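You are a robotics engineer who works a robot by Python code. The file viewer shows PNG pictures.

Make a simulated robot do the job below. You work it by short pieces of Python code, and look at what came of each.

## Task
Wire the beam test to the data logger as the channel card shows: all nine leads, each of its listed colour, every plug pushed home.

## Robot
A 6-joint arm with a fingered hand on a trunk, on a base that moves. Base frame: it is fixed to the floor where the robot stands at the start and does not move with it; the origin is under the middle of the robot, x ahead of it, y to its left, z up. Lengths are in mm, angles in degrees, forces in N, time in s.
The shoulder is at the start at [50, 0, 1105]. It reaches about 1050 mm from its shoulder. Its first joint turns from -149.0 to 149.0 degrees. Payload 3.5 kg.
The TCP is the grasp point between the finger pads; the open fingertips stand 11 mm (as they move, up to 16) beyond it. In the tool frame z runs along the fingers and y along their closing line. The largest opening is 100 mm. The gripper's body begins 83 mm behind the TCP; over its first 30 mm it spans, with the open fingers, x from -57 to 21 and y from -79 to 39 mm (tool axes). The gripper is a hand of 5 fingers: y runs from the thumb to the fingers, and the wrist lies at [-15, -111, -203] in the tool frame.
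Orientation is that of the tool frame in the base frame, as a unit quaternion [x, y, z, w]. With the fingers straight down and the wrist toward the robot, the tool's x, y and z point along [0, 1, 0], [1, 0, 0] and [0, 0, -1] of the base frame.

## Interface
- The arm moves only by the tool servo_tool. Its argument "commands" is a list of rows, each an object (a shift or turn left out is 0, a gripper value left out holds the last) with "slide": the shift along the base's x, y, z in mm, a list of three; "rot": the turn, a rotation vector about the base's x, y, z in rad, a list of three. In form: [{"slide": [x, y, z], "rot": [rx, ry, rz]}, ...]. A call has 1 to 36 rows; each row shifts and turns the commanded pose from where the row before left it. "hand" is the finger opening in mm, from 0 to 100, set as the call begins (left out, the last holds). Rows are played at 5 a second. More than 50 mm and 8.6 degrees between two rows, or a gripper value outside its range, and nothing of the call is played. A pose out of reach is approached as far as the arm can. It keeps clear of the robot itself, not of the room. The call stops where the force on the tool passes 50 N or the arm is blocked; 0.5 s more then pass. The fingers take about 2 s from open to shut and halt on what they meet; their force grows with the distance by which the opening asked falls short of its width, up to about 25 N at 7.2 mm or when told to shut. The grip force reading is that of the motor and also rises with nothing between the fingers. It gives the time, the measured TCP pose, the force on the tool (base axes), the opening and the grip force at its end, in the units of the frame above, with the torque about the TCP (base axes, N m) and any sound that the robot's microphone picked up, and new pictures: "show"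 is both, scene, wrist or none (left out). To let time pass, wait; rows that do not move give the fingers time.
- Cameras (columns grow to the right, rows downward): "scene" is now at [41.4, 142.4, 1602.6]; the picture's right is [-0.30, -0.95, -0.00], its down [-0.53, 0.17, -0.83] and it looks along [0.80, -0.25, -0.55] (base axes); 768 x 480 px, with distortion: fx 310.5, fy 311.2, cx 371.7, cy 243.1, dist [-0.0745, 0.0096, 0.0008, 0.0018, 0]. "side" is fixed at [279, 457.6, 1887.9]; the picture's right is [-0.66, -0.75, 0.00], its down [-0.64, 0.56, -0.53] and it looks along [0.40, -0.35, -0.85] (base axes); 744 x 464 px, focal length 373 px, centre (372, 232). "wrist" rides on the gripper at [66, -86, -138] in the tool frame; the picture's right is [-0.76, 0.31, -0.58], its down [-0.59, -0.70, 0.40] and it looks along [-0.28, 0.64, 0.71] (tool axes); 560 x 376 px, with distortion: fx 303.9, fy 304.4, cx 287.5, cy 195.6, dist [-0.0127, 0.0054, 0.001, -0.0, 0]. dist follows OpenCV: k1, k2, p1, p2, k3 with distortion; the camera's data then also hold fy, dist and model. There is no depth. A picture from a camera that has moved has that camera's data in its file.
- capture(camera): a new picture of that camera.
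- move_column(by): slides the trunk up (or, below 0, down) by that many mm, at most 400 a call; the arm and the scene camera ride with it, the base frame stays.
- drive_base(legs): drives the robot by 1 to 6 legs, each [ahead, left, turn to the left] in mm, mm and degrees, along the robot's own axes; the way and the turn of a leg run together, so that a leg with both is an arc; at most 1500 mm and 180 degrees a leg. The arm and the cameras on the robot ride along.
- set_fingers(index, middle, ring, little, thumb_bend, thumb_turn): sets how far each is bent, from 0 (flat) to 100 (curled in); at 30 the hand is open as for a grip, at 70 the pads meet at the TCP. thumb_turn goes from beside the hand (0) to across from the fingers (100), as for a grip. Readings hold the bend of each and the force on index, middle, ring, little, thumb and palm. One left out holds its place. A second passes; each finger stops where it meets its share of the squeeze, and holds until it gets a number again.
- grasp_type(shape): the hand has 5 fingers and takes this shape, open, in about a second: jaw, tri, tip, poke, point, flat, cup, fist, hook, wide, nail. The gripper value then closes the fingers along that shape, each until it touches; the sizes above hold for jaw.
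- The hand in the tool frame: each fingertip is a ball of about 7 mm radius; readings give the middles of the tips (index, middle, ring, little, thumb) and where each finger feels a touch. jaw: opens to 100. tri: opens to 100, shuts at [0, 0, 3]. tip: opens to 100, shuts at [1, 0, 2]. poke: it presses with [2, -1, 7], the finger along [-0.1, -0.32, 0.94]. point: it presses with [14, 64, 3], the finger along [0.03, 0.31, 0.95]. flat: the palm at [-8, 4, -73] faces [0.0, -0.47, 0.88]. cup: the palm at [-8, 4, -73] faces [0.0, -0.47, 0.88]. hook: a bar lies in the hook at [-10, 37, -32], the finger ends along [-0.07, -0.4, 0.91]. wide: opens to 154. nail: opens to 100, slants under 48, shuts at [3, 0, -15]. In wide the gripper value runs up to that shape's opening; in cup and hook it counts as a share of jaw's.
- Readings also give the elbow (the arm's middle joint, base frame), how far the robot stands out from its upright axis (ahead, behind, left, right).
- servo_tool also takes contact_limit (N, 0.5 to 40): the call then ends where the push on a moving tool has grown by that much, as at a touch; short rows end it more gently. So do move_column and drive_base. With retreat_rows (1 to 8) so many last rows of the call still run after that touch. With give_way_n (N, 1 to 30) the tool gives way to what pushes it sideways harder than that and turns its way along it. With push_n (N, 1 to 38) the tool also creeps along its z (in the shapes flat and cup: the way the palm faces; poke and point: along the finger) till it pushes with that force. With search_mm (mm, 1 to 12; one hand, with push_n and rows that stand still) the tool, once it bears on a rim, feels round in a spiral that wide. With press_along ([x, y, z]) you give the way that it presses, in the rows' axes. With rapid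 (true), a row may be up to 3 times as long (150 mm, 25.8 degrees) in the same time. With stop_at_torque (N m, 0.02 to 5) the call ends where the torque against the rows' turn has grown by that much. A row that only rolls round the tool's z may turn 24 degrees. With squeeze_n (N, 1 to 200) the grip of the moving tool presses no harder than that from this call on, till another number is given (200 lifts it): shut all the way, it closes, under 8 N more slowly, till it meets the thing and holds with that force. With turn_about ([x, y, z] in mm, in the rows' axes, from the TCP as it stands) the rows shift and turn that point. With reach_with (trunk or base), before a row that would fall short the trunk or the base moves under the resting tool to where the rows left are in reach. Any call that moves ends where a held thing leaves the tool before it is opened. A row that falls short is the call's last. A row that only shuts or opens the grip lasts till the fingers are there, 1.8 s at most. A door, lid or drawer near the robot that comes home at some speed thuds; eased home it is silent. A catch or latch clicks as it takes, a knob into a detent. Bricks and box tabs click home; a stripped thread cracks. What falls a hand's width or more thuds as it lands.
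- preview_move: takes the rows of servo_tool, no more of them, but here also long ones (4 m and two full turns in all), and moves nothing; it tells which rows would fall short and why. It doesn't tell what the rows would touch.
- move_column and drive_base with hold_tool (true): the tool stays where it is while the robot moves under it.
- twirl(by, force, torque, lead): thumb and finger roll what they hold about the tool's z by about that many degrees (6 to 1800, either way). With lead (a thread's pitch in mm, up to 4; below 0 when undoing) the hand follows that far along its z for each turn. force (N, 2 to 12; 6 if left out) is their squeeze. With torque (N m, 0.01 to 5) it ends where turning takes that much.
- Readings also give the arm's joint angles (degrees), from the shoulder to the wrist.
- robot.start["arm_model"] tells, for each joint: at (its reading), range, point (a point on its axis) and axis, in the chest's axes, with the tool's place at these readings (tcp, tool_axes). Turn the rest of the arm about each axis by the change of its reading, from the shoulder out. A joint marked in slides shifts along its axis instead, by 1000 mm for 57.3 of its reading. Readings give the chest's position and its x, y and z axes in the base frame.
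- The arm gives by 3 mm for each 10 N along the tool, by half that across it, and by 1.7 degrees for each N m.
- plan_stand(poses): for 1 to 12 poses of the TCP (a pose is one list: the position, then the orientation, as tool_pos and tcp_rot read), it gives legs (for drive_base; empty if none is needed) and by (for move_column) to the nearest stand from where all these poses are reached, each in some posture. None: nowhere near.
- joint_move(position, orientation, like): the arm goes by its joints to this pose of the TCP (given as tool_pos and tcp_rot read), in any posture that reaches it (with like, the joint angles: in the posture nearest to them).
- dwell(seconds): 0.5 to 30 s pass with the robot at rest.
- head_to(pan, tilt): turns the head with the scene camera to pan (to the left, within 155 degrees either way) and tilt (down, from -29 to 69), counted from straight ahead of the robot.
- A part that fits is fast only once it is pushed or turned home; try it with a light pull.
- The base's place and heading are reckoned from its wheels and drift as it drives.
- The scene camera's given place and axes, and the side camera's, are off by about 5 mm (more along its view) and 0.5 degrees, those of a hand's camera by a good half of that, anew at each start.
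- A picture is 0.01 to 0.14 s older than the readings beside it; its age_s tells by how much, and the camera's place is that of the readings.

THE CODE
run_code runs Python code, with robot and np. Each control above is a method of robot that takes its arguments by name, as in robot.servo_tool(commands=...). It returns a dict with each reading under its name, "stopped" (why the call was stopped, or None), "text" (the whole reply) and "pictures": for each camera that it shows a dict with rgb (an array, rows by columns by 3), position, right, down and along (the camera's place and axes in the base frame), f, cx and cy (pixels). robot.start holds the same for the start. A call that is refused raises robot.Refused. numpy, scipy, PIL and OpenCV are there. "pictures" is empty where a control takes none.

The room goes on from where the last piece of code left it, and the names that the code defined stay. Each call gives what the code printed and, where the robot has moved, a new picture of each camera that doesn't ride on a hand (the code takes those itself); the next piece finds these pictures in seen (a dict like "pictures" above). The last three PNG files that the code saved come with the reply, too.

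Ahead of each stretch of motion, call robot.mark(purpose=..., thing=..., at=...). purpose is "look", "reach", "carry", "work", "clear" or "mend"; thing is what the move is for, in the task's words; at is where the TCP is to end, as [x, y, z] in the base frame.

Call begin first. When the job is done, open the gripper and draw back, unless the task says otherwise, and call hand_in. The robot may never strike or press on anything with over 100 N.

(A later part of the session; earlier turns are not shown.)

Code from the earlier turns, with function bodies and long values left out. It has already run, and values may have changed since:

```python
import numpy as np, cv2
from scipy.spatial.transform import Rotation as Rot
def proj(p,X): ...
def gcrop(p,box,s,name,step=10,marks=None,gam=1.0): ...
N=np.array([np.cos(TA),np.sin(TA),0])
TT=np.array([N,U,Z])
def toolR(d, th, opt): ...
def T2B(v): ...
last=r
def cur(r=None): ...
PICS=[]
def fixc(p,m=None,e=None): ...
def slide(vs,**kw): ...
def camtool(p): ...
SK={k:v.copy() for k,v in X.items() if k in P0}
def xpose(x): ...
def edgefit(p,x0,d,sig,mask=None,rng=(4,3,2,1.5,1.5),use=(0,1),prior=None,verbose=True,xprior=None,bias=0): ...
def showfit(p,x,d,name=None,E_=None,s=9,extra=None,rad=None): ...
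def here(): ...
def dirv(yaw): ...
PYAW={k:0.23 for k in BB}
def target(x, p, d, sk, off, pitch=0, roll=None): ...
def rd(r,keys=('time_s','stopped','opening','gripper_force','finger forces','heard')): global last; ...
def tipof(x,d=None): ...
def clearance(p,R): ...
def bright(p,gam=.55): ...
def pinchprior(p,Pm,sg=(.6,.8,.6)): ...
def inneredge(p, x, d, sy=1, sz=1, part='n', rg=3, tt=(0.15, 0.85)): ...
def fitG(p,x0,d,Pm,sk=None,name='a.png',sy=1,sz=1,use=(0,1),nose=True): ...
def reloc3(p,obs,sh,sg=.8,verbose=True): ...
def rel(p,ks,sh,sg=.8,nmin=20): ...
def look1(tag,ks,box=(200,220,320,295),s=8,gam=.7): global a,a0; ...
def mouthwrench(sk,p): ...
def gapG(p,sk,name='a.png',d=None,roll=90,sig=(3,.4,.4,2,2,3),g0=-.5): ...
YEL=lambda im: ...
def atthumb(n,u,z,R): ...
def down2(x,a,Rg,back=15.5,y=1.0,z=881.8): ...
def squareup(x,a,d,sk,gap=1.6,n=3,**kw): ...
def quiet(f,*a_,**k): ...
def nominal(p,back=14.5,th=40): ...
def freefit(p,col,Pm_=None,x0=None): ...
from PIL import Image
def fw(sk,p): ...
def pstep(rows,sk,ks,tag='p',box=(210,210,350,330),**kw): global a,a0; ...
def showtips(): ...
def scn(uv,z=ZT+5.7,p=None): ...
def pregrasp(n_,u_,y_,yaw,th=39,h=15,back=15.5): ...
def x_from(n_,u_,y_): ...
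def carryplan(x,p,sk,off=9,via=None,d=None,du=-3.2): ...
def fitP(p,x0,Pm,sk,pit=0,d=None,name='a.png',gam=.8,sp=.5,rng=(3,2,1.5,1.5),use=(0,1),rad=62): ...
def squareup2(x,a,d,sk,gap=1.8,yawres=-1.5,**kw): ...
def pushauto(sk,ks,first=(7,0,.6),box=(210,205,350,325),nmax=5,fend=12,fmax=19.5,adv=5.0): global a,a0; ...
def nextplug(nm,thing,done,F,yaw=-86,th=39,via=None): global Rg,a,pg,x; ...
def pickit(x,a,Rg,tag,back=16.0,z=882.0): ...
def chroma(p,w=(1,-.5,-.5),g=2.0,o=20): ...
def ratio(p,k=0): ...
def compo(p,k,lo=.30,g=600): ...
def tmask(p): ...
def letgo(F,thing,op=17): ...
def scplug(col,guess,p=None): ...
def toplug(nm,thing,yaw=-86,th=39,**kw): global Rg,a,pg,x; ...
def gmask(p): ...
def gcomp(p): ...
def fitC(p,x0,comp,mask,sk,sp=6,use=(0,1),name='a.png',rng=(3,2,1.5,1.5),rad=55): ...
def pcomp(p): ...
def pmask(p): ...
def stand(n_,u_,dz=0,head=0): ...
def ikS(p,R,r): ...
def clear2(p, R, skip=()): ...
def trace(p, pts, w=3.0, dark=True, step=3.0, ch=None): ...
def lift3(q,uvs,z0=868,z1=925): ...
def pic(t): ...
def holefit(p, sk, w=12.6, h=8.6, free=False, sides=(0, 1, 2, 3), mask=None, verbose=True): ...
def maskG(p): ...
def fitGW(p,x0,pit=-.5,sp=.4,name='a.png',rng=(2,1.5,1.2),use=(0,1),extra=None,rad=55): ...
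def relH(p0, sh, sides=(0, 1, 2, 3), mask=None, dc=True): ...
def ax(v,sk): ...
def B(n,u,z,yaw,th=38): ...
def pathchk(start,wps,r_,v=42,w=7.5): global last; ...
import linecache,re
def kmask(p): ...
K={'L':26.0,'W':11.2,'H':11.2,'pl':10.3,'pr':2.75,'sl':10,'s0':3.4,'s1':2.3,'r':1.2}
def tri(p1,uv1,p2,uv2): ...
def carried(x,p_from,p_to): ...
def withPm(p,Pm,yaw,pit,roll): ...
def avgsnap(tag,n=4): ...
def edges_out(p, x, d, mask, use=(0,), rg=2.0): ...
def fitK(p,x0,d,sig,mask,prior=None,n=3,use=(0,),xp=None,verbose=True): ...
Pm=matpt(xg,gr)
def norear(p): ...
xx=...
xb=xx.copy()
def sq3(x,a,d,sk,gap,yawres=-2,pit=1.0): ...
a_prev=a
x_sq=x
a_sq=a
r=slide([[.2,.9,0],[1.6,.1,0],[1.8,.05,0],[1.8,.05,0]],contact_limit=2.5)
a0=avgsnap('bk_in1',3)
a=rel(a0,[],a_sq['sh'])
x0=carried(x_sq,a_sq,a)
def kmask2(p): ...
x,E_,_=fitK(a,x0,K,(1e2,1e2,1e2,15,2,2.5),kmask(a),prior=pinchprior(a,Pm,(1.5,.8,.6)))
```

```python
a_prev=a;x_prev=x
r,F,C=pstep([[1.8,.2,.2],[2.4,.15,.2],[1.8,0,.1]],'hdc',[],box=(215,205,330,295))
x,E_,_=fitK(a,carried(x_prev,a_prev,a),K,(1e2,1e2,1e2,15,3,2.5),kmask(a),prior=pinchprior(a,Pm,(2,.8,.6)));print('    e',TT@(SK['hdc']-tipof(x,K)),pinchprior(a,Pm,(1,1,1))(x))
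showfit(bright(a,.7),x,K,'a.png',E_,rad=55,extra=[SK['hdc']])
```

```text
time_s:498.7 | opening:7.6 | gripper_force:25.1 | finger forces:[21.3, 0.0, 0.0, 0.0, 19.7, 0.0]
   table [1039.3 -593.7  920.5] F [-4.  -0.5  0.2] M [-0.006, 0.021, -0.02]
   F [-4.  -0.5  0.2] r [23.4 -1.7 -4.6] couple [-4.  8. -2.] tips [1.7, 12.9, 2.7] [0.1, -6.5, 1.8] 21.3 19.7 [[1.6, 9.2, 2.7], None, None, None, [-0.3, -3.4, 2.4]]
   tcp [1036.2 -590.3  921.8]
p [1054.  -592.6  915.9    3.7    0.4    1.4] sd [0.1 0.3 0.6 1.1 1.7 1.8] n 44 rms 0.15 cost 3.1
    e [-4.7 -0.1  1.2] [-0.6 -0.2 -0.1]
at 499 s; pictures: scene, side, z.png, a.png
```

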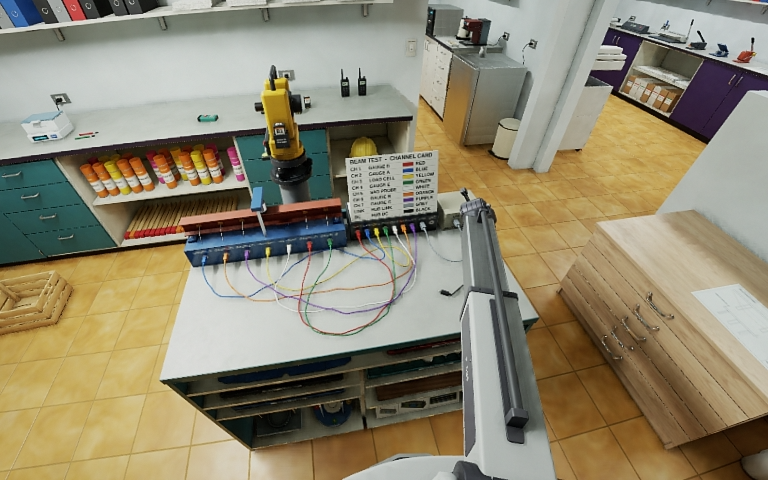

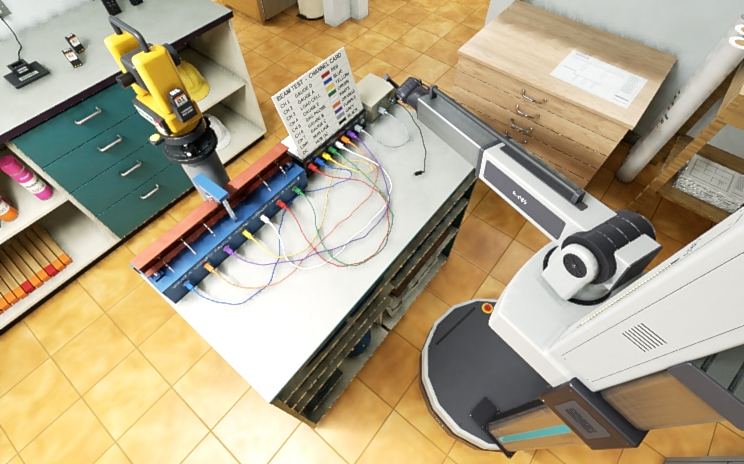

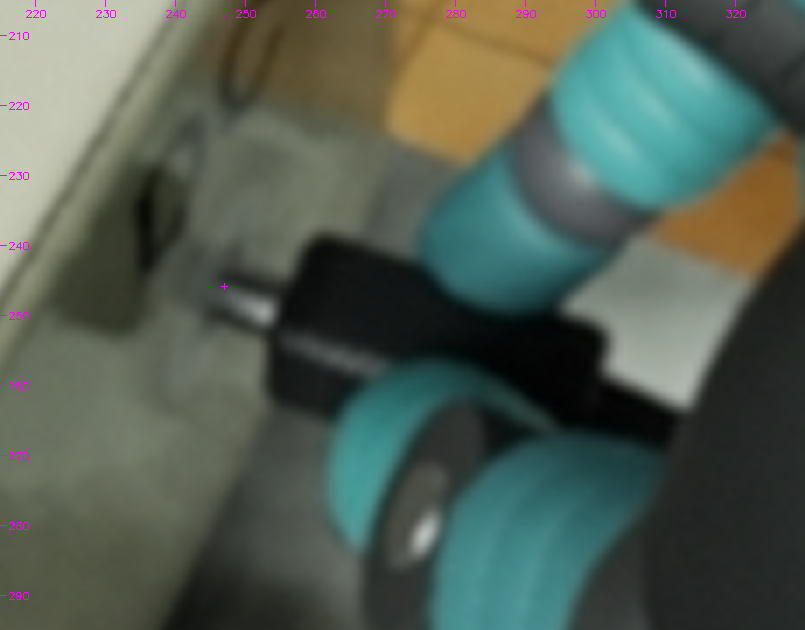

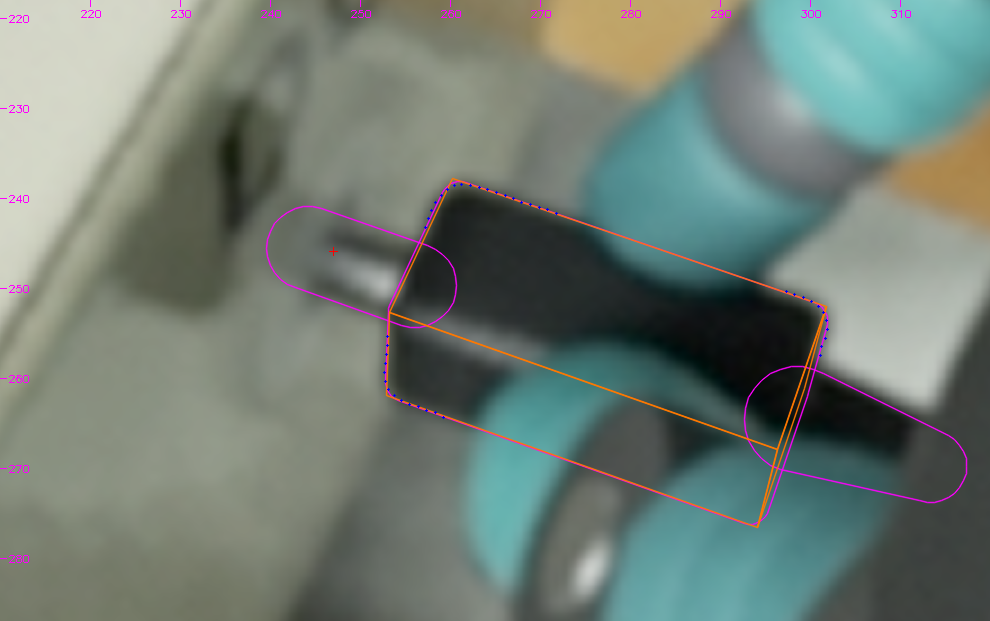

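```python
a_prev=a;x_prev=x
F,heard=pushauto('hdc',[],first=(8,.25,0),fend=8.5,box=(215,205,330,295),adv=4,nmax=3)
x,E_,_=fitK(a,np.r_[TT@SK['hdc']+[-1,0,0],2,0,0],K,(4,1,.6,4,2,2.5),kmask(a));print('heard',heard,'gap',(TT@SK['hdc'])[0]-x[0])
showfit(bright(a,.7),x,K,'a.png',E_,rad=55,extra=[SK['hdc']])
```

```text
time_s:499.7 | opening:7.2 | gripper_force:25.4 | finger forces:[22.8, 0.0, 0.0, 0.1, 23.5, 0.0]
   table [1042.2 -594.2  921.1] F [-16.1  -1.    2.1] M [0.021, 0.057, -0.06]
   F [-16.1  -1.    2.1] r [20.  -0.  -5.3] couple [ 26.  13. -40.] tips [1.7, 12.9, 2.7] [-2.7, -6.5, 1.0] 22.8 23.5 [[0.6, 10.3, 3.0], None, None, None, [-2.5, -1.8, 0.9]]
   tcp [1039.6 -592.   922.5]
time_s:500.5 | opening:10.4 | gripper_force:25.2 | finger forces:[23.1, 0.0, 0.1, 0.0, 23.3, 0.0]
   table [1046.9 -592.9  922. ] F [-14.8  -2.5   2.9] M [0.009, 0.049, -0.18]
   F [-14.8  -2.5   2.9] r [14.7 -0.3 -6. ] couple [  25.    3. -138.] tips [0.8, 15.8, 3.2] [-5.4, -4.5, -0.4] 23.1 23.3 [[0.5, 11.3, 3.3], None, None, None, [-5.1, -0.1, 0.2]]
   tcp [1044.9 -591.7  923.2]
STOP
p [1056.6 -593.7  917.5    3.3   -0.     0.3] sd [0.3 0.5 0.6 3.5 2.  2.5] n 7 rms 0.19 cost 2.4
heard False gap 3.029437785070968
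at 501 s; pictures: scene, side, z.png, a.png
```

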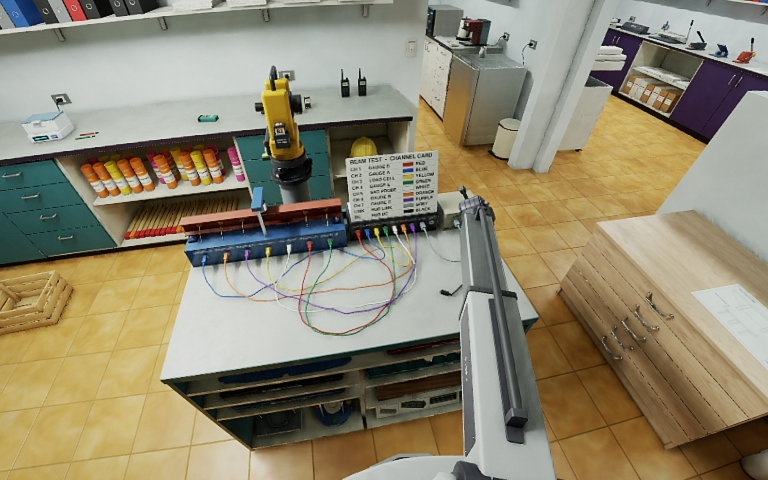

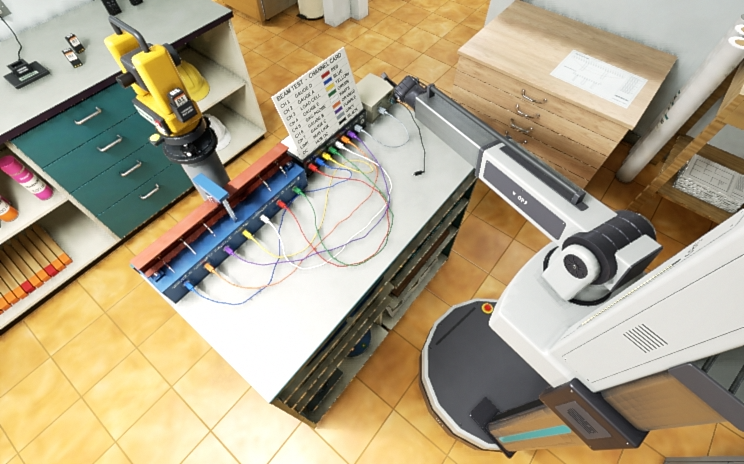

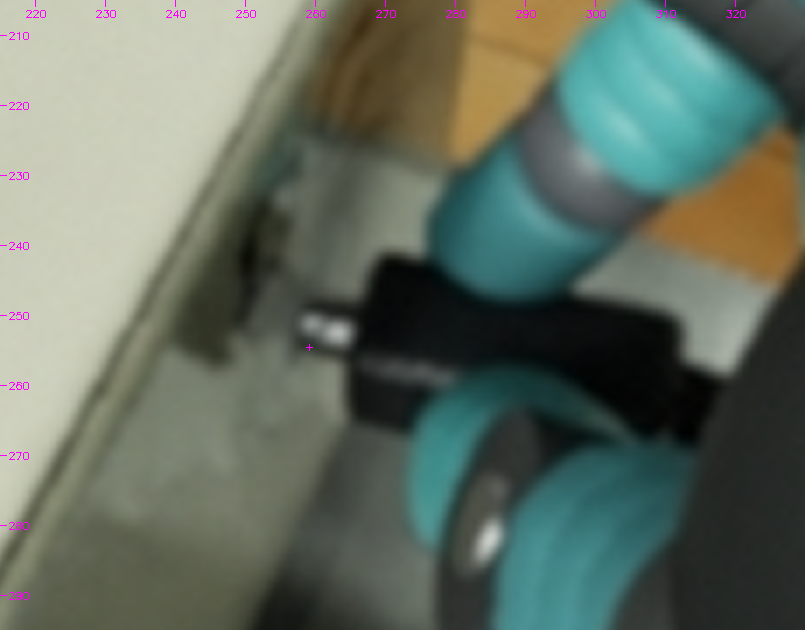

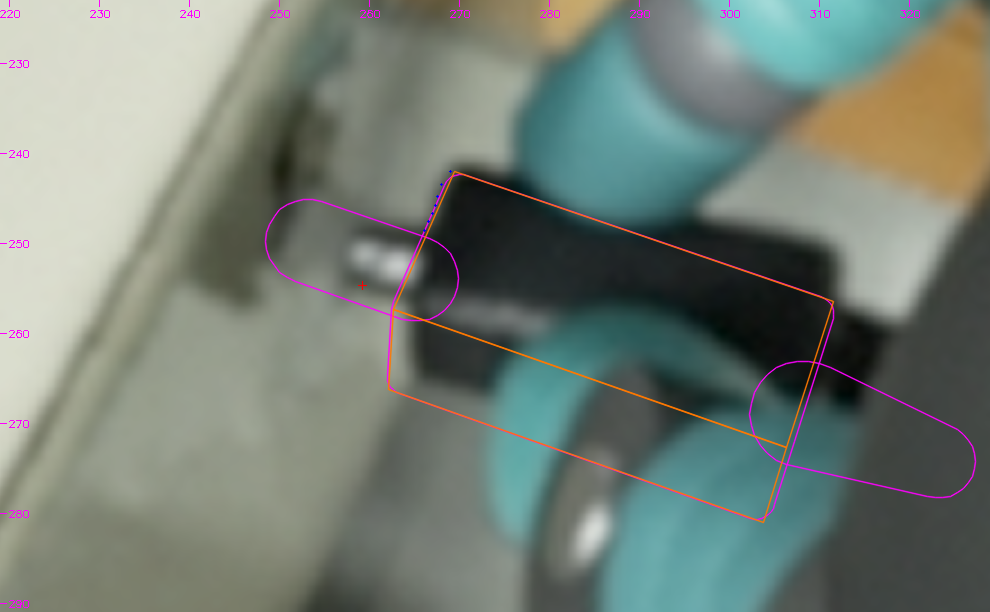

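```python
pA=rel(PICS[-2],[],a['sh']);pB=a
ims=[]
for p_,x0 in ((pA,[1055,-592.6,916.5,5,0,0]),(pB,[1055.5,-593.7,917.5,12,0,0])):
    m_=kmask(p_);m_[:,306:316]=0;m_[258:,300:]=1;m_[:238,:]=1
    x,E_=edgefit(bright(p_,.7),x0,K,(4,2,1,10,3,3),mask=m_,use=(0,),rng=(4,3,2,1.5));print('gap',(TT@SK['hdc'])[0]-x[0])
    ims.append(showfit(bright(p_,.7),x,K,None,E_,rad=55,extra=[SK['hdc']])[:600,:980])
Image.fromarray(np.vstack(ims)).save('a.png')
print(last['text'])
```

```text
p fit [1054.4 -594.1  915.4    8.1   -0.4   -2.5] sd [0.2 0.4 0.7 1.5 2.2 2. ] n 29 med|e| 0.11 mean 0.04
gap 5.186413092795874
p fit [1056.3 -595.1  916.8    9.6   -1.    -3.6] sd [0.2 0.5 0.8 1.6 2.3 2.2] n 26 med|e| 0.13 mean 0.09
gap 3.331672638966211
time_s: 500.5
tool_pos: [1137.4, -392.2, 922.0]
tcp_rot: [0.955, 0.115, 0.269, -0.041]
force: [-14.1, -5.2, 2.9]
moment: [0.0, 0.05, -0.18]
opening: 10.4
gripper_force: 25.2
shape: tip
bend: [64.0, 100.0, 100.0, 100.0, 69.0, 100.0]
finger forces: [23.1, 0.0, 0.1, 0.0, 23.3, 0.0]
fingertips: [[0.8, 15.8, 3.2], [-8.1, -16.2, -49.9], [-22.0, -19.4, -56.0], [-32.0, -17.3, -62.7], [-5.4, -4.5, -0.4]]
touch: [[0.5, 11.3, 3.3], -, -, -, [-5.1, -0.1, 0.2]]
joint angles: [11.2, 81.1, 0.0, 16.5, -31.1, -43.1, 91.0]
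elbow: [898.9, -296.6, 1103.2]
joints allow a turn about the tool's z of: [30.0, -30.0]
trunk travel left (down, up): [-701.0, 9.0]
robot x, y, heading: [203.9, -162.3, -0.6]
stands out: [950.0, 335.0, 311.0, 310.0]
chest position: [200.7, -163.9, 1205.6]
chest axes: [[1.0, -0.0052, 0.0018], [0.0052, 1.0, 0.0001], [-0.0018, -0.0001, 1.0]]
head pan, tilt: [0.0, 45.0]
at 501 s; pictures: a.png
```

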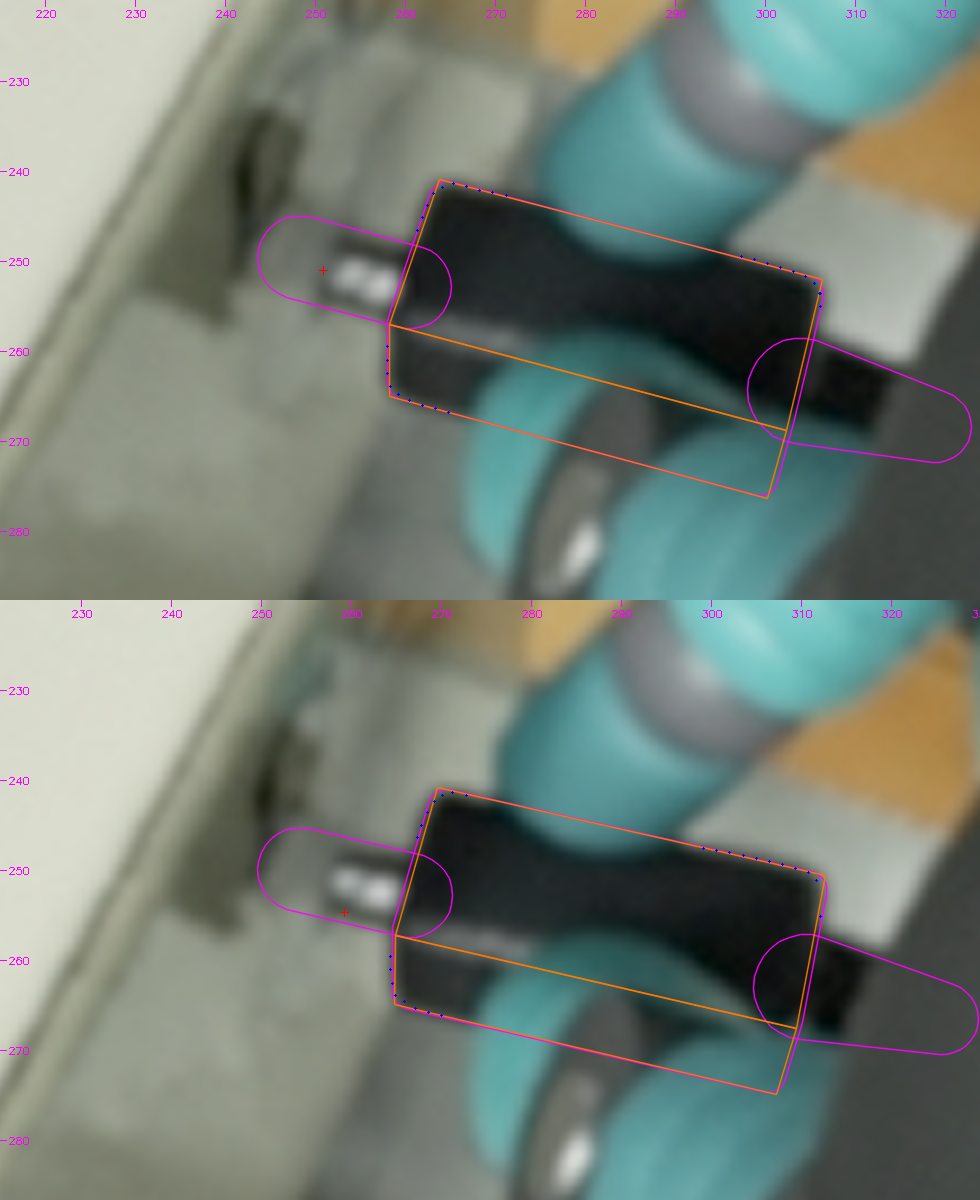

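```python
codes={int(k[4:]):''.join(v[2]) for k,v in linecache.cache.items() if re.fullmatch(r'code\d+',k)}
for k in (193,194,197,203):
    print('#####',k);print(codes[k][:1600])
print()
for p_ in PICS:
    r_=p_['r']
    if p_.get('tag')=='p' and r_ and 'time_s' in r_:
        F_=TT@np.array(r_['force']);Rr=Rot.from_quat(r_['tcp_rot']).as_matrix();th_=np.degrees(np.arccos(-Rr[2,2]))
        print(r_['time_s'],'th',round(th_),'F',np.round(F_,1),r_['fingertips'][0],r_['fingertips'][4],r_.get('heard'),np.round(TT@np.array(r_['tool_pos'])))
```

```text
##### 193

idx=[i for i,r in enumerate(LOG) if r.get('heard')]
for i in idx:
    print('---',LOG[i]['heard'])
    for r in LOG[i-3:i+2]:
        print(round(r['time_s'],1),np.round(TT@np.array(r['tool_pos']),1),np.round(TT@np.array(r['force']),1),r['fingertips'][0],r['fingertips'][4],r['finger forces'][0],r['finger forces'][4],'*' if r.get('heard') else '')

##### 194

sel=[p for p in PICS if p.get('r') and any(abs(p['r']['time_s']-t)<.15 for t in (201.4,202.7,203.8,298.2,299.4,300.5,301.1,317.9,318.9))]
seen_t=set();ims=[]
for p in sel:
    t=round(p['r']['time_s'],1)
    if t in seen_t: continue
    seen_t.add(t)
    sk='ch2' if t<250 else 'ch3'
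    q=rel(p,['ch3','ch4','ch5'] if t<250 else ['ch4','ch5','ch6'],[0,3,.5]);c_=proj(fixc(q),SK[sk])[0]
    mk=proj(fixc(q),[SK[sk]-N*k for k in (0,)]+[SK[sk]-N*k+Z*5.7 for k in (0,2.5,5,7.5,10)])
    im=gcrop(bright(q,.7),(c_[0]-16,c_[1]-18,c_[0]+34,c_[1]+18),8,None,marks=mk,step=0)
    cv2.putText(im,f"{t} F{np.round(TT@np.array(p['r']['force']))[0]}",(5,15),0,.5,(255,255,255),1);ims.append(im[:280,:392])
while len(ims)%3: ims.append(ims[-1]*0)
Image.fromarray(np.vstack([np.hstack(ims[i:i+3]) for i in range(0,len(ims),3)])).save('z.png')

##### 197

tp,tR=camtool(a);print(TT@tp,np.round(TT@tR,2))
Rn=rv(dirv(PYAW['ch3']),32)@toolR(dirv(PYAW['ch3']),50,'B')
ti=np.array([1.5,8.3,2.3])   # index tip centre at hand=2
rear=T2B([1060.7-26.8,-215.6,917.0])
pfin=rear-N*8.0+Rn[:,1]*1.8-Rn@ti
pmid=rear-N*8.5-Rn@np.array([0,1.5,3.])
print(TT@pfin,TT@pmid,clearance(pfin,Rn))
unl=T2B([-1.8,.5,-.6])   # where the tool springs to when the load is gone
dd=pmid-(tp+unl);w_=Rot.from_matrix(Rn@tR.T).as_rotvec()
rows=[{'slide':[float(v) for v in T2B([1,0,0])]},{'slide':[0,0,0]}]+[{'slide':[float(v) for v in (dd-T2B([1,0,0]))*i],'rot':[float(v) for v in w_*i]} for i in(.3,.45,.25)]
robot.mark(purpose='mend',thing='push yellow plug from behind at CH3',at=[float(v) for v in pfin])
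r=robot.servo_tool(commands=rows,hand=20);rd(r);print(here(),TT@np.array(r['force']),r['fingertips'][0],r['fingertips'][4])
a0=snap('y_b2');a=rel(a0,['ch4','ch5','ch6'],a['sh']);tp,tR=camtool(a);print(TT@tp)
x0=np.r_[TT@SK['ch3']+[-7.5,0,0],PYAW['ch3'],0,10]
x,E_=edgefit(a,x0,JA,[1e2,.3,.3,4,2.5,25],use=(0,),rng=(3,2,1.5,1.5))
showfit(a,x,JA,'a.png',E_,rad=62,extra=[SK['ch3']])
o,R=xpose(x);print('rear',TT@(o-R[:,0]*JA['L']),'closed index at',TT@(tp+tR@ti))

##### 203

sc=robot.capture(camera='scene')['pictures']['scene'];sd=robot.capture(camera='side')['pictures']['side']
gcrop(sc,(300,210,590,380),4,'sc.png',step=20);gcrop(sd,(290,100,500,270),5,'sd.png',step=20);
print(inspect.signature(fixc)); 
try: print(inspect.getsource(fixc))
except Exception as e: print(e)
print(inspect.getsource(onz))


102.4 th 40 F [-9.3 -1.9  1.4] [0.9, 12.4, 2.5] [0.1, -6.9, 1.8] None [1021.  102.  920.]
103.6 th 40 F [-10.9  -2.4   0.5] [0.6, 14.2, 3.3] [-0.2, -7.6, 1.2] snap [1027.  102.  921.]
122.3 th 40 F [-4.1  0.5  0.8] [0.5, 10.3, 3.0] [0.2, -9.1, 3.7] None [1020.  316.  921.]
123.4 th 40 F [-8.5  1.   1.7] [0.9, 12.6, 3.6] [0.4, -7.7, 2.2] snap [1025.  316.  920.]
143.7 th 40 F [-8.1 -0.9  1.2] [1.4, 11.8, 3.1] [0.7, -8.4, 1.8] None [1024.   27.  920.]
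144.8 th 40 F [-13.7  -2.6   1.4] [1.4, 11.8, 3.1] [0.6, -8.0, 1.9] snap [1031.   27.  921.]
159.3 th 40 F [-7.  -0.2  0.9] [1.7, 12.2, 3.1] [2.4, -8.0, 2.3] None [1022.  245.  920.]
160.3 th 40 F [-14.1  -0.4   0.6] [1.7, 12.2, 3.1] [1.0, -7.6, 2.5] snap [1027.  243.  920.]
176.6 th 40 F [-7.8 -0.9  1.5] [1.6, 13.8, 3.7] [0.8, -4.6, 2.0] None [1021.  -42.  919.]
177.6 th 40 F [-13.2  -1.7   1.4] [1.3, 15.6, 4.3] [-0.4, -5.0, 2.0] snap [1029.  -42.  921.]
202.7 th 44 F [-8.4  0.6  0.6] [1.9, 10.1, 2.9] [0.2, -9.5, 3.3] None [1047. -187.  921.]
203.8 th 44 F [-14.4   1.4   0.6] [1.9, 10.1, 2.9] [0.9, -8.8, 3.3] snap [1054. -188.  921.]
232.2 th 91 F [-12.3  -2.5  -2.4] [1.0, 12.7, 3.1] [-5.5, -9.2, 1.7] None [1049. -400.  916.]
233.1 th 91 F [-17.5  -1.6  -0.7] [1.0, 12.7, 3.1] [-5.8, -9.0, 1.7] None [1051. -401.  916.]
233.9 th 91 F [-20.1  -3.6  -0.2] [1.0, 12.7, 3.1] [-8.0, -8.3, 0.9] None [1052. -401.  916.]
234.7 th 91 F [-21.8  -3.1   0.9] [1.0, 12.7, 3.1] [-8.9, -8.2, 0.6] None [1054. -402.  917.]
235.4 th 91 F [-21.   -1.1   1.1] [1.0, 12.7, 3.1] [-9.3, -8.7, 0.5] None [1056. -403.  915.]
299.4 th 43 F [-8.2 -0.6  2.7] [2.2, 8.5, 1.8] [-5.6, -9.6, 3.5] None [1050. -220.  923.]
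300.5 th 43 F [-15.6   0.3   3.5] [1.7, 7.8, 2.3] [-10.9, -7.9, 2.5] None [1056. -221.  923.]
301.1 th 43 F [-18.1   0.2   4. ] [1.7, 7.8, 2.3] [-10.5, -8.4, 2.0] None [1056. -219.  925.]
317.9 th 57 F [-12.9  -0.1   2.3] [0.2, 10.1, 1.7] [-5.5, -9.1, 2.5] None [1044. -223.  919.]
318.9 th 57 F [-13.6  -2.2   0. ] [0.2, 10.1, 1.7] [-6.6, -7.9, 1.8] None [1047. -222.  921.]
319.9 th 57 F [-18.   -2.7   2.3] [2.2, 8.5, 2.3] [-11.5, -7.5, 1.4] None [1052. -222.  921.]
320.8 th 57 F [ 4.2 -2.8  3.4] [3.3, 9.7, 1.8] [-9.2, -7.4, 1.7] None [1049. -222.  919.]
323.8 th 57 F [-0.7 -0.9  0.7] [0.6, 12.6, 2.5] [0.4, -7.5, 2.2] None [1024. -214.  921.]
325.8 th 57 F [-1.7 -0.1  0.1] [1.0, 10.6, 2.2] [-0.6, -8.2, 2.9] None [1026. -218.  919.]
331.9 th 57 F [-13.4  -1.8   1.5] [2.7, 2.4, 0.8] [-1.1, -9.8, 3.1] None [1028. -221.  919.]
332.6 th 57 F [-13.2  -1.7   0.7] [2.7, 2.4, 0.8] [-0.3, -9.3, 2.9] None [1030. -222.  920.]
333.6 th 57 F [-20.3  -4.4   1.8] [2.7, 2.4, 0.8] [-0.8, -8.6, 3.6] snap [1036. -223.  920.]
347.6 th 39 F [-4.8 -0.5 -0.1] [0.9, 12.5, 3.1] [1.3, -9.4, 1.5] None [1042. -318.  922.]
348.4 th 39 F [-12.6  -0.8  -1.3] [0.9, 12.5, 3.1] [-1.2, -7.9, 2.4] None [1044. -318.  922.]
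349.3 th 39 F [-13.8   0.   -0.1] [0.9, 12.5, 3.1] [0.0, -8.5, 0.9] snap [1050. -319.  921.]
363.8 th 39 F [-6.1  1.6  0. ] [2.1, 12.0, 2.8] [-0.2, -8.3, 0.4] None [1048. -285.  922.]
364.6 th 39 F [-12.5   0.6  -0.2] [0.8, 12.1, 2.4] [-1.2, -7.7, 1.1] None [1049. -285.  922.]
365.4 th 39 F [-16.8   0.8   0.3] [0.8, 12.1, 2.4] [-1.2, -7.7, 1.1] snap [1053. -286.  922.]
379.6 th 39 F [-11.    0.6   1.6] [1.0, 11.7, 2.8] [-1.2, -8.3, 1.9] None [1047. -151.  921.]
380.8 th 39 F [-16.7   0.6   2.1] [1.0, 11.7, 2.8] [-2.8, -7.9, 1.9] None [1048. -151.  923.]
381.7 th 39 F [-3.4 -1.8  0.3] [1.0, 9.3, 2.2] [0.0, -4.6, 1.6] snap [1058. -149.  920.]
382.6 th 39 F [-11.   -1.3  -1.2] [1.0, 9.3, 2.2] [-0.6, -5.0, 1.2] None [1058. -149.  921.]
383.1 th 39 F [-11.1  -0.2   1.4] [1.0, 9.3, 2.2] [-2.0, -4.3, 1.6] None [1059. -149.  921.]
398.8 th 38 F [-5.3 -1.9  0.2] [1.1, 13.2, 3.0] [-0.6, -6.3, 2.1] None [1044. -250.  921.]
399.8 th 38 F [-14.6   0.1   2.1] [1.1, 13.2, 3.0] [-0.9, -7.2, 2.1] None [1046. -251.  922.]
400.6 th 38 F [-12.6  -1.    1.6] [1.1, 13.2, 3.0] [-0.2, -7.3, 2.1] snap [1050. -250.  921.]
416.7 th 38 F [-6.9 -2.4 -0.7] [1.0, 9.7, 1.7] [2.0, -9.8, 2.8] None [1043. -356.  922.]
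417.6 th 38 F [-14.5   1.6   1.1] [1.0, 9.7, 1.7] [-0.9, -9.7, 1.8] None [1047. -356.  924.]
418.6 th 38 F [-17.1  -1.    2.5] [1.0, 9.7, 1.7] [-0.9, -9.7, 1.8] None [1048. -356.  922.]
419.5 th 38 F [-11.2  -4.3   1.1] [1.9, 11.1, 2.8] [-2.3, -10.0, 1.8] snap [1053. -355.  922.]
451.9 th 41 F [-7.3 -0.5 -1.1] [0.4, 13.7, 3.2] [1.9, -9.2, 1.4] None [1033. -523.  919.]
452.7 th 41 F [-12.7  -0.2  -1. ] [0.4, 13.7, 3.2] [1.0, -8.8, 2.5] None [1034. -522.  920.]
453.5 th 41 F [-15.5  -0.4  -3. ] [1.0, 14.8, 3.2] [1.0, -8.8, 2.5] None [1036. -522.  921.]
454.3 th 41 F [-15.4  -1.9   0.5] [1.0, 14.8, 3.2] [1.0, -8.3, 2.1] snap [1040. -522.  918.]
498.7 th 32 F [-4.  -0.5  0.2] [1.7, 12.9, 2.7] [0.1, -6.5, 1.8] None [1039. -594.  920.]
499.7 th 32 F [-16.1  -1.    2.1] [1.7, 12.9, 2.7] [-2.7, -6.5, 1.0] None [1042. -594.  921.]
500.5 th 32 F [-14.8  -2.5   2.9] [0.8, 15.8, 3.2] [-5.4, -4.5, -0.4] None [1047. -593.  922.]
at 501 s; pictures: none, as the robot has not moved
```

```python
robot.mark(purpose='mend',thing='black plug half in HUB DC: ease off to push it from behind',at=[float(v) for v in cur()[0]+T2B([-3,1,0])])
r,F,C=pstep([[-3.2,.6,0],[-3.0,.6,0]],'hdc',[],box=(215,205,330,295))
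m_=kmask(a);m_[:,306:316]=0;m_[258:,300:]=1;m_[:236,:]=1
x,E_=edgefit(bright(a,.7),[1055,-593,916.8,6,0,0],K,(4,2,1,10,3,3),mask=m_,use=(0,),rng=(4,3,2,1.5));print('gap',(TT@SK['hdc'])[0]-x[0])
showfit(bright(a,.7),x,K,'a.png',E_,rad=55,extra=[SK['hdc']]);showtips()
```

```text
time_s:501.3 | opening:11.4 | gripper_force:24.8 | finger forces:[24.2, 0.0, 0.1, 0.1, 20.2, 0.0]
   table [1044.5 -590.8  921.9] F [-7.  -5.4  1. ] M [-0.055, 0.031, -0.14]
   F [-7.  -5.4  1. ] r [17.6 -1.8 -6. ] couple [-21.   6. -32.] tips [0.8, 15.8, 3.2] [-4.1, -4.7, -0.6] 24.2 20.2 [[-1.2, 12.0, 3.3], None, None, None, [-3.6, 0.4, -0.2]]
   tcp [1042.  -590.2  923.2]
p fit [1055.1 -594.9  915.7    6.8   -1.1   -2.7] sd [0.2 0.4 0.7 1.4 2.1 2.1] n 29 med|e| 0.09 mean 0.03
gap 4.503708279021112
    [1045.3 -605.8  920.7] [1043.5 -602.1  919.6]
    [1037.9 -585.7  921.6] [1038.8 -590.8  921.5]
at 501 s; pictures: scene, side, z.png, a.png
```

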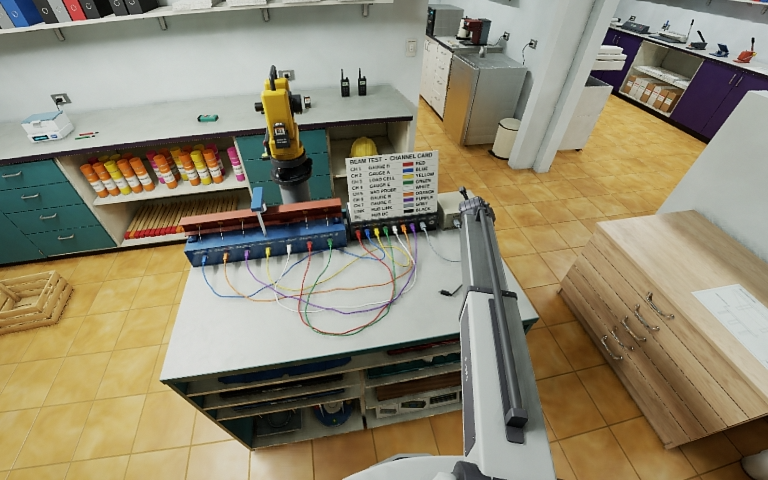

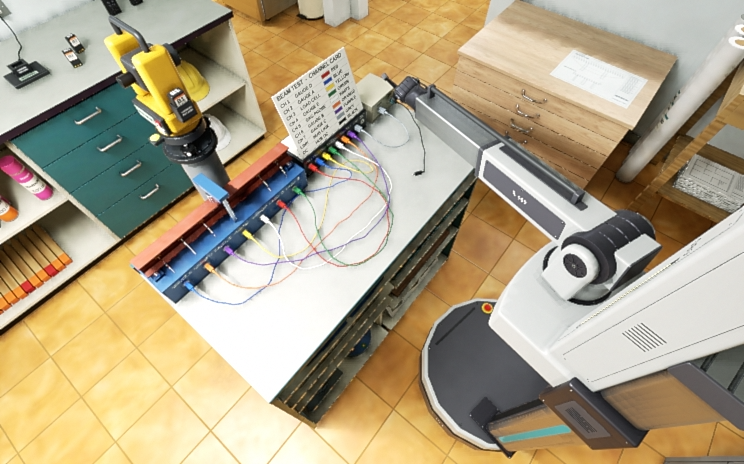

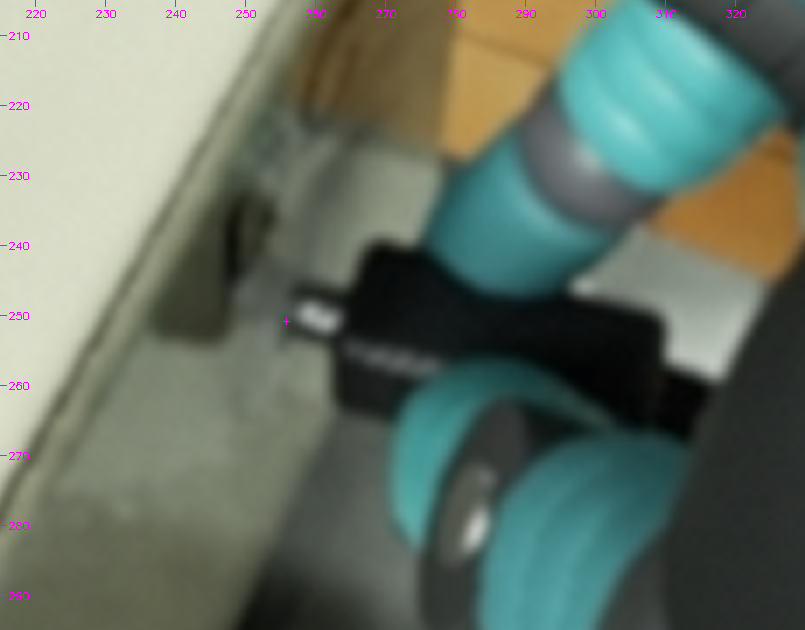

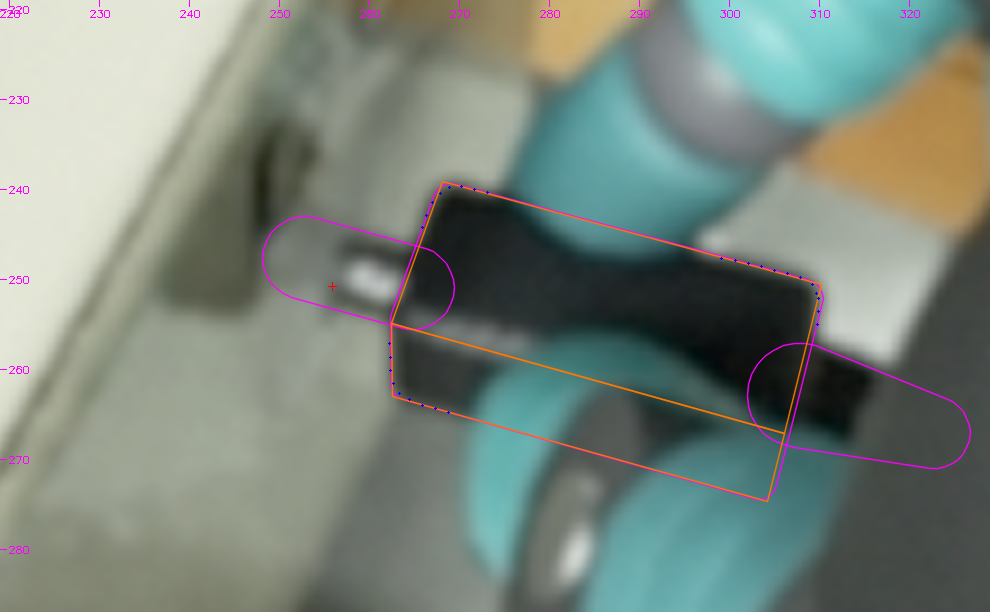

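```python
tp,tR=camtool(a);print(TT@tp,np.degrees(np.arctan2((TT@tR[:,0])[1],(TT@tR[:,0])[0])))
Rn=toolR(dirv(3),42,'B');cen=T2B([1021.0,-596.0,917.0]);pn=cen-Rn@np.array([.8,1.0,2.5])
unl=T2B([3.3,1.6,-.3]);dd=pn-(tp+unl);w_=Rot.from_matrix(Rn@tR.T).as_rotvec();print(TT@dd,np.degrees(TT@w_),clearance(pn,Rn))
d1=T2B([-2.5,-1.5,0]);d2=T2B([-1.5,-2.5,0]);rest=dd-d1-d2
rows=[{'slide':[float(v) for v in d1]},{'slide':[float(v) for v in d2]}]+[{'slide':[float(v) for v in rest*i],'rot':[float(v) for v in w_*i]} for i in(.3,.45,.25)]
robot.mark(purpose='mend',thing='push the black plug from behind at HUB DC',at=[float(v) for v in pn])
r=robot.servo_tool(commands=rows,hand=24);rd(r);print(here(),TT@np.array(r['force']),r['fingertips'][0],r['fingertips'][4])
a0=avgsnap('bk_behind',4);a=rel(a0,[],a['sh'])
m_=kmask(a);m_[:238,270:]=1
x,E_=edgefit(bright(a,.7),[1055,-594,916.5,4,0,0],K,(4,3,1,10,3,3),mask=m_,use=(0,),rng=(5,4,3,2,1.5));print('gap',(TT@SK['hdc'])[0]-x[0])
showfit(bright(a,.7),x,K,'a.png',E_,rad=70,extra=[SK['hdc']]);showtips()
```

```text
[1042.  -590.2  923.2] 3.214883383356065
[-26.6  -6.5  -4.6] [ -0.1 -10.2  -0.7] (28.6, 'hub', 0)
time_s:502.7 | opening:30.5 | gripper_force:0.0 | finger forces:[0.1, 0.0, 0.1, 0.0, 0.1, 0.1]
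[1020.3 -594.6  915.7] [ 0.4 -0.2 -1. ] [0.2, 21.6, 3.6] [-0.5, -20.4, 3.3]
bk_behind fit [1055.5 -594.1  915.6    4.7    1.1   -2.2] sd [0.3 0.3 0.6 0.9 1.6 1.3] n 71 med|e| 0.07 mean 0.0
gap 4.147997475341981
    [1021.6 -614.8  914.3] None
    [1018.6 -572.9  914.1] None
at 503 s; pictures: scene, side, a.png
```

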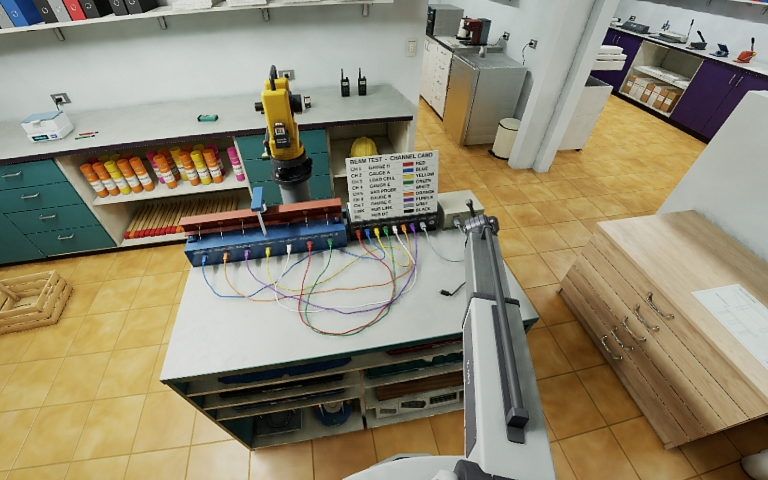

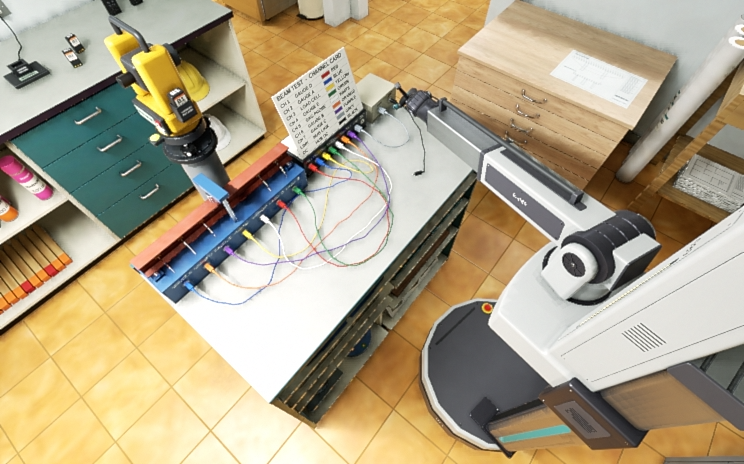

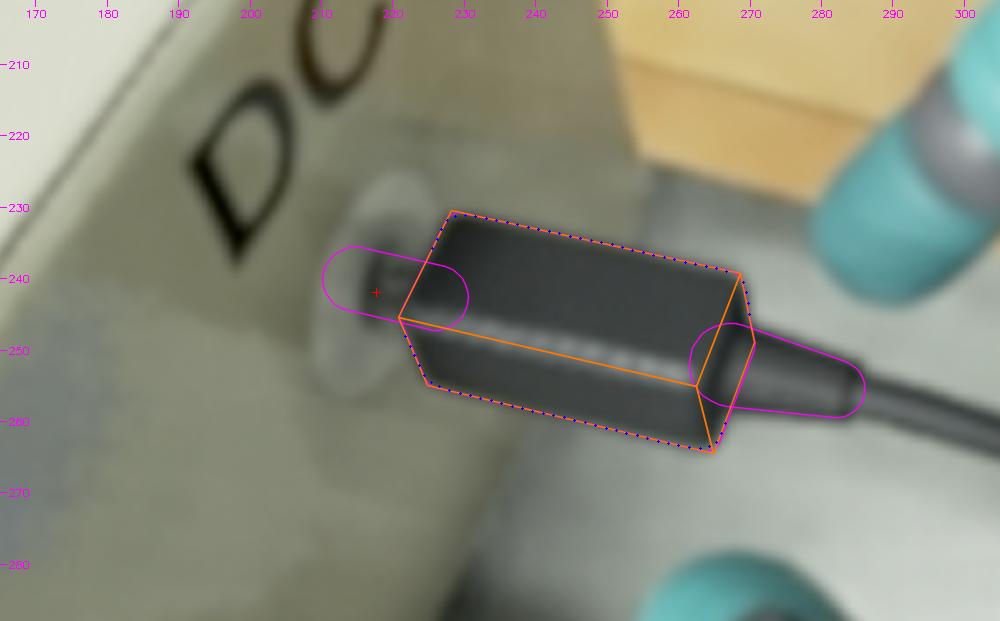

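```python
a=reloc3(a0,{'hdc':np.array([217.2,240.6])},a['sh'],1.2)
def holeprior(sk,sg=.35):
    def f(x):
        o,R=xpose(x);t=((SK[sk]-o)@N)/(R[:,0]@N);e=TT@(o+R[:,0]*t-SK[sk]);return e[1:]/sg
    return f
m_=kmask(a);m_[:,262:][:225]=1
for L_,W_ in ((26.4,11.4),(26.0,11.2)):
    d=dict(K,L=L_,W=W_,H=W_)
    x,E_,c_=fitK(a,[1055.5,-592.5,917,4.5,0,0],d,(1e2,1e2,1e2,15,15,6),m_,prior=holeprior('hdc'));o,R=xpose(x);tp,tR=camtool(a)
    S_=o-R[:,0]*(L_+6.5);print('  gap',(TT@SK['hdc'])[0]-x[0],'sleeve',TT@S_,'in tool',tR.T@(S_-tp),'hole res',holeprior('hdc',1)(x))
showfit(bright(a,.7),x,d,'a.png',E_,rad=70,extra=[SK['hdc']]);showtips()
```

```text
reloc ['hdc'] shift [-1.8  2.1  0.9] rot [0.01, 0.01, 0.0] res [0.0, 0.0]
bk_behind [1054.3 -592.7  916.7    5.     2.    -3.2] sd [0.2 0.2 0.3 0.8 1.5 1. ] n 108 rms 0.18 cost 7.7
  gap 5.300863565134932 sleeve [1021.5 -595.6  915.6] in tool [2.4 2.9 3.2] hole res [-0.2 -0.3]
bk_behind [1053.9 -592.5  917.2    5.     1.8    0.1] sd [0.2 0.2 0.3 0.9 1.5 1.2] n 107 rms 0.14 cost 4.6
  gap 5.742780870893739 sleeve [1021.5 -595.3  916.2] in tool [2.8 2.6 2.8] hole res [0.  0.2]
    [1021.2 -614.3  913.8] None
    [1018.2 -572.4  913.6] None
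at 503 s; pictures: a.png
```

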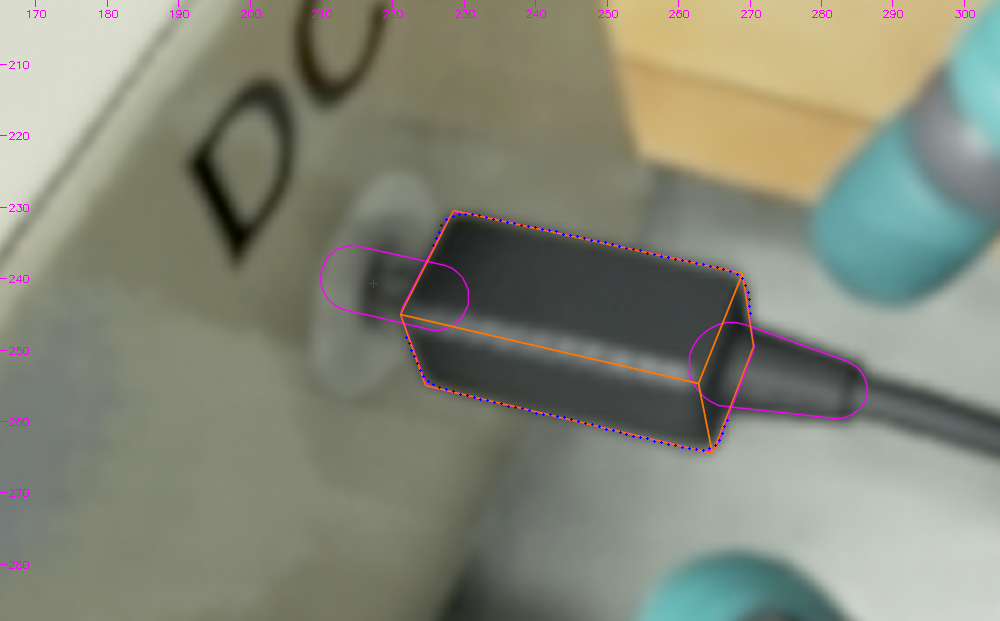

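```python
K.update(L=26.0,W=11.2,H=11.2)
r,F,C=pstep([[.4,-.2,1.0],[.3,-.1,.8],[0,0,0],[0,0,0],[0,0,0],[0,0,0]],'hdc',[],box=(190,205,330,305),hand=0,squeeze_n=25);showtips()
def fitIn(p,x0,sk,name='a.png',rad=62,xm=None):
    m_=kmask(p)
    if xm: m_[:,xm:]=1
    x,E_,c_=fitK(p,x0,K,(1e2,3,1,15,5,5),m_);print('  gap',round((TT@SK[sk])[0]-x[0],1),'hole res',holeprior(sk,1)(x))
    showfit(bright(p,.7),x,K,name,E_,rad=rad,extra=[SK[sk]]);return x
x=fitIn(a,x,'hdc')
```

```text
time_s:504.6 | opening:7.0 | gripper_force:0.0 | finger forces:[0.0, 0.0, 0.1, 0.0, 0.2, 0.1]
   table [1020.2 -597.2  917.4] F [-0.7 -1.  -0.5] M [0.004, 0.02, -0.03]
   F [-0.2  0.  -0.2] r [41.8  2.4 -0.7] couple [  4.  13. -32.] tips [0.7, 11.8, 2.6] [0.3, -9.2, 3.6] 0.0 0.2 None
   tcp [1017.8 -594.4  917.9]
    [1020.7 -606.1  916.4] None
    [1020.  -585.1  915.5] None
p [1053.5 -592.2  917.8    4.1    1.8   -1.1] sd [0.4 0.3 0.6 0.8 1.5 1.4] n 94 rms 0.11 cost 2.4
  gap 6.1 hole res [0.3 0.7]
at 505 s; pictures: scene, side, z.png, a.png
```

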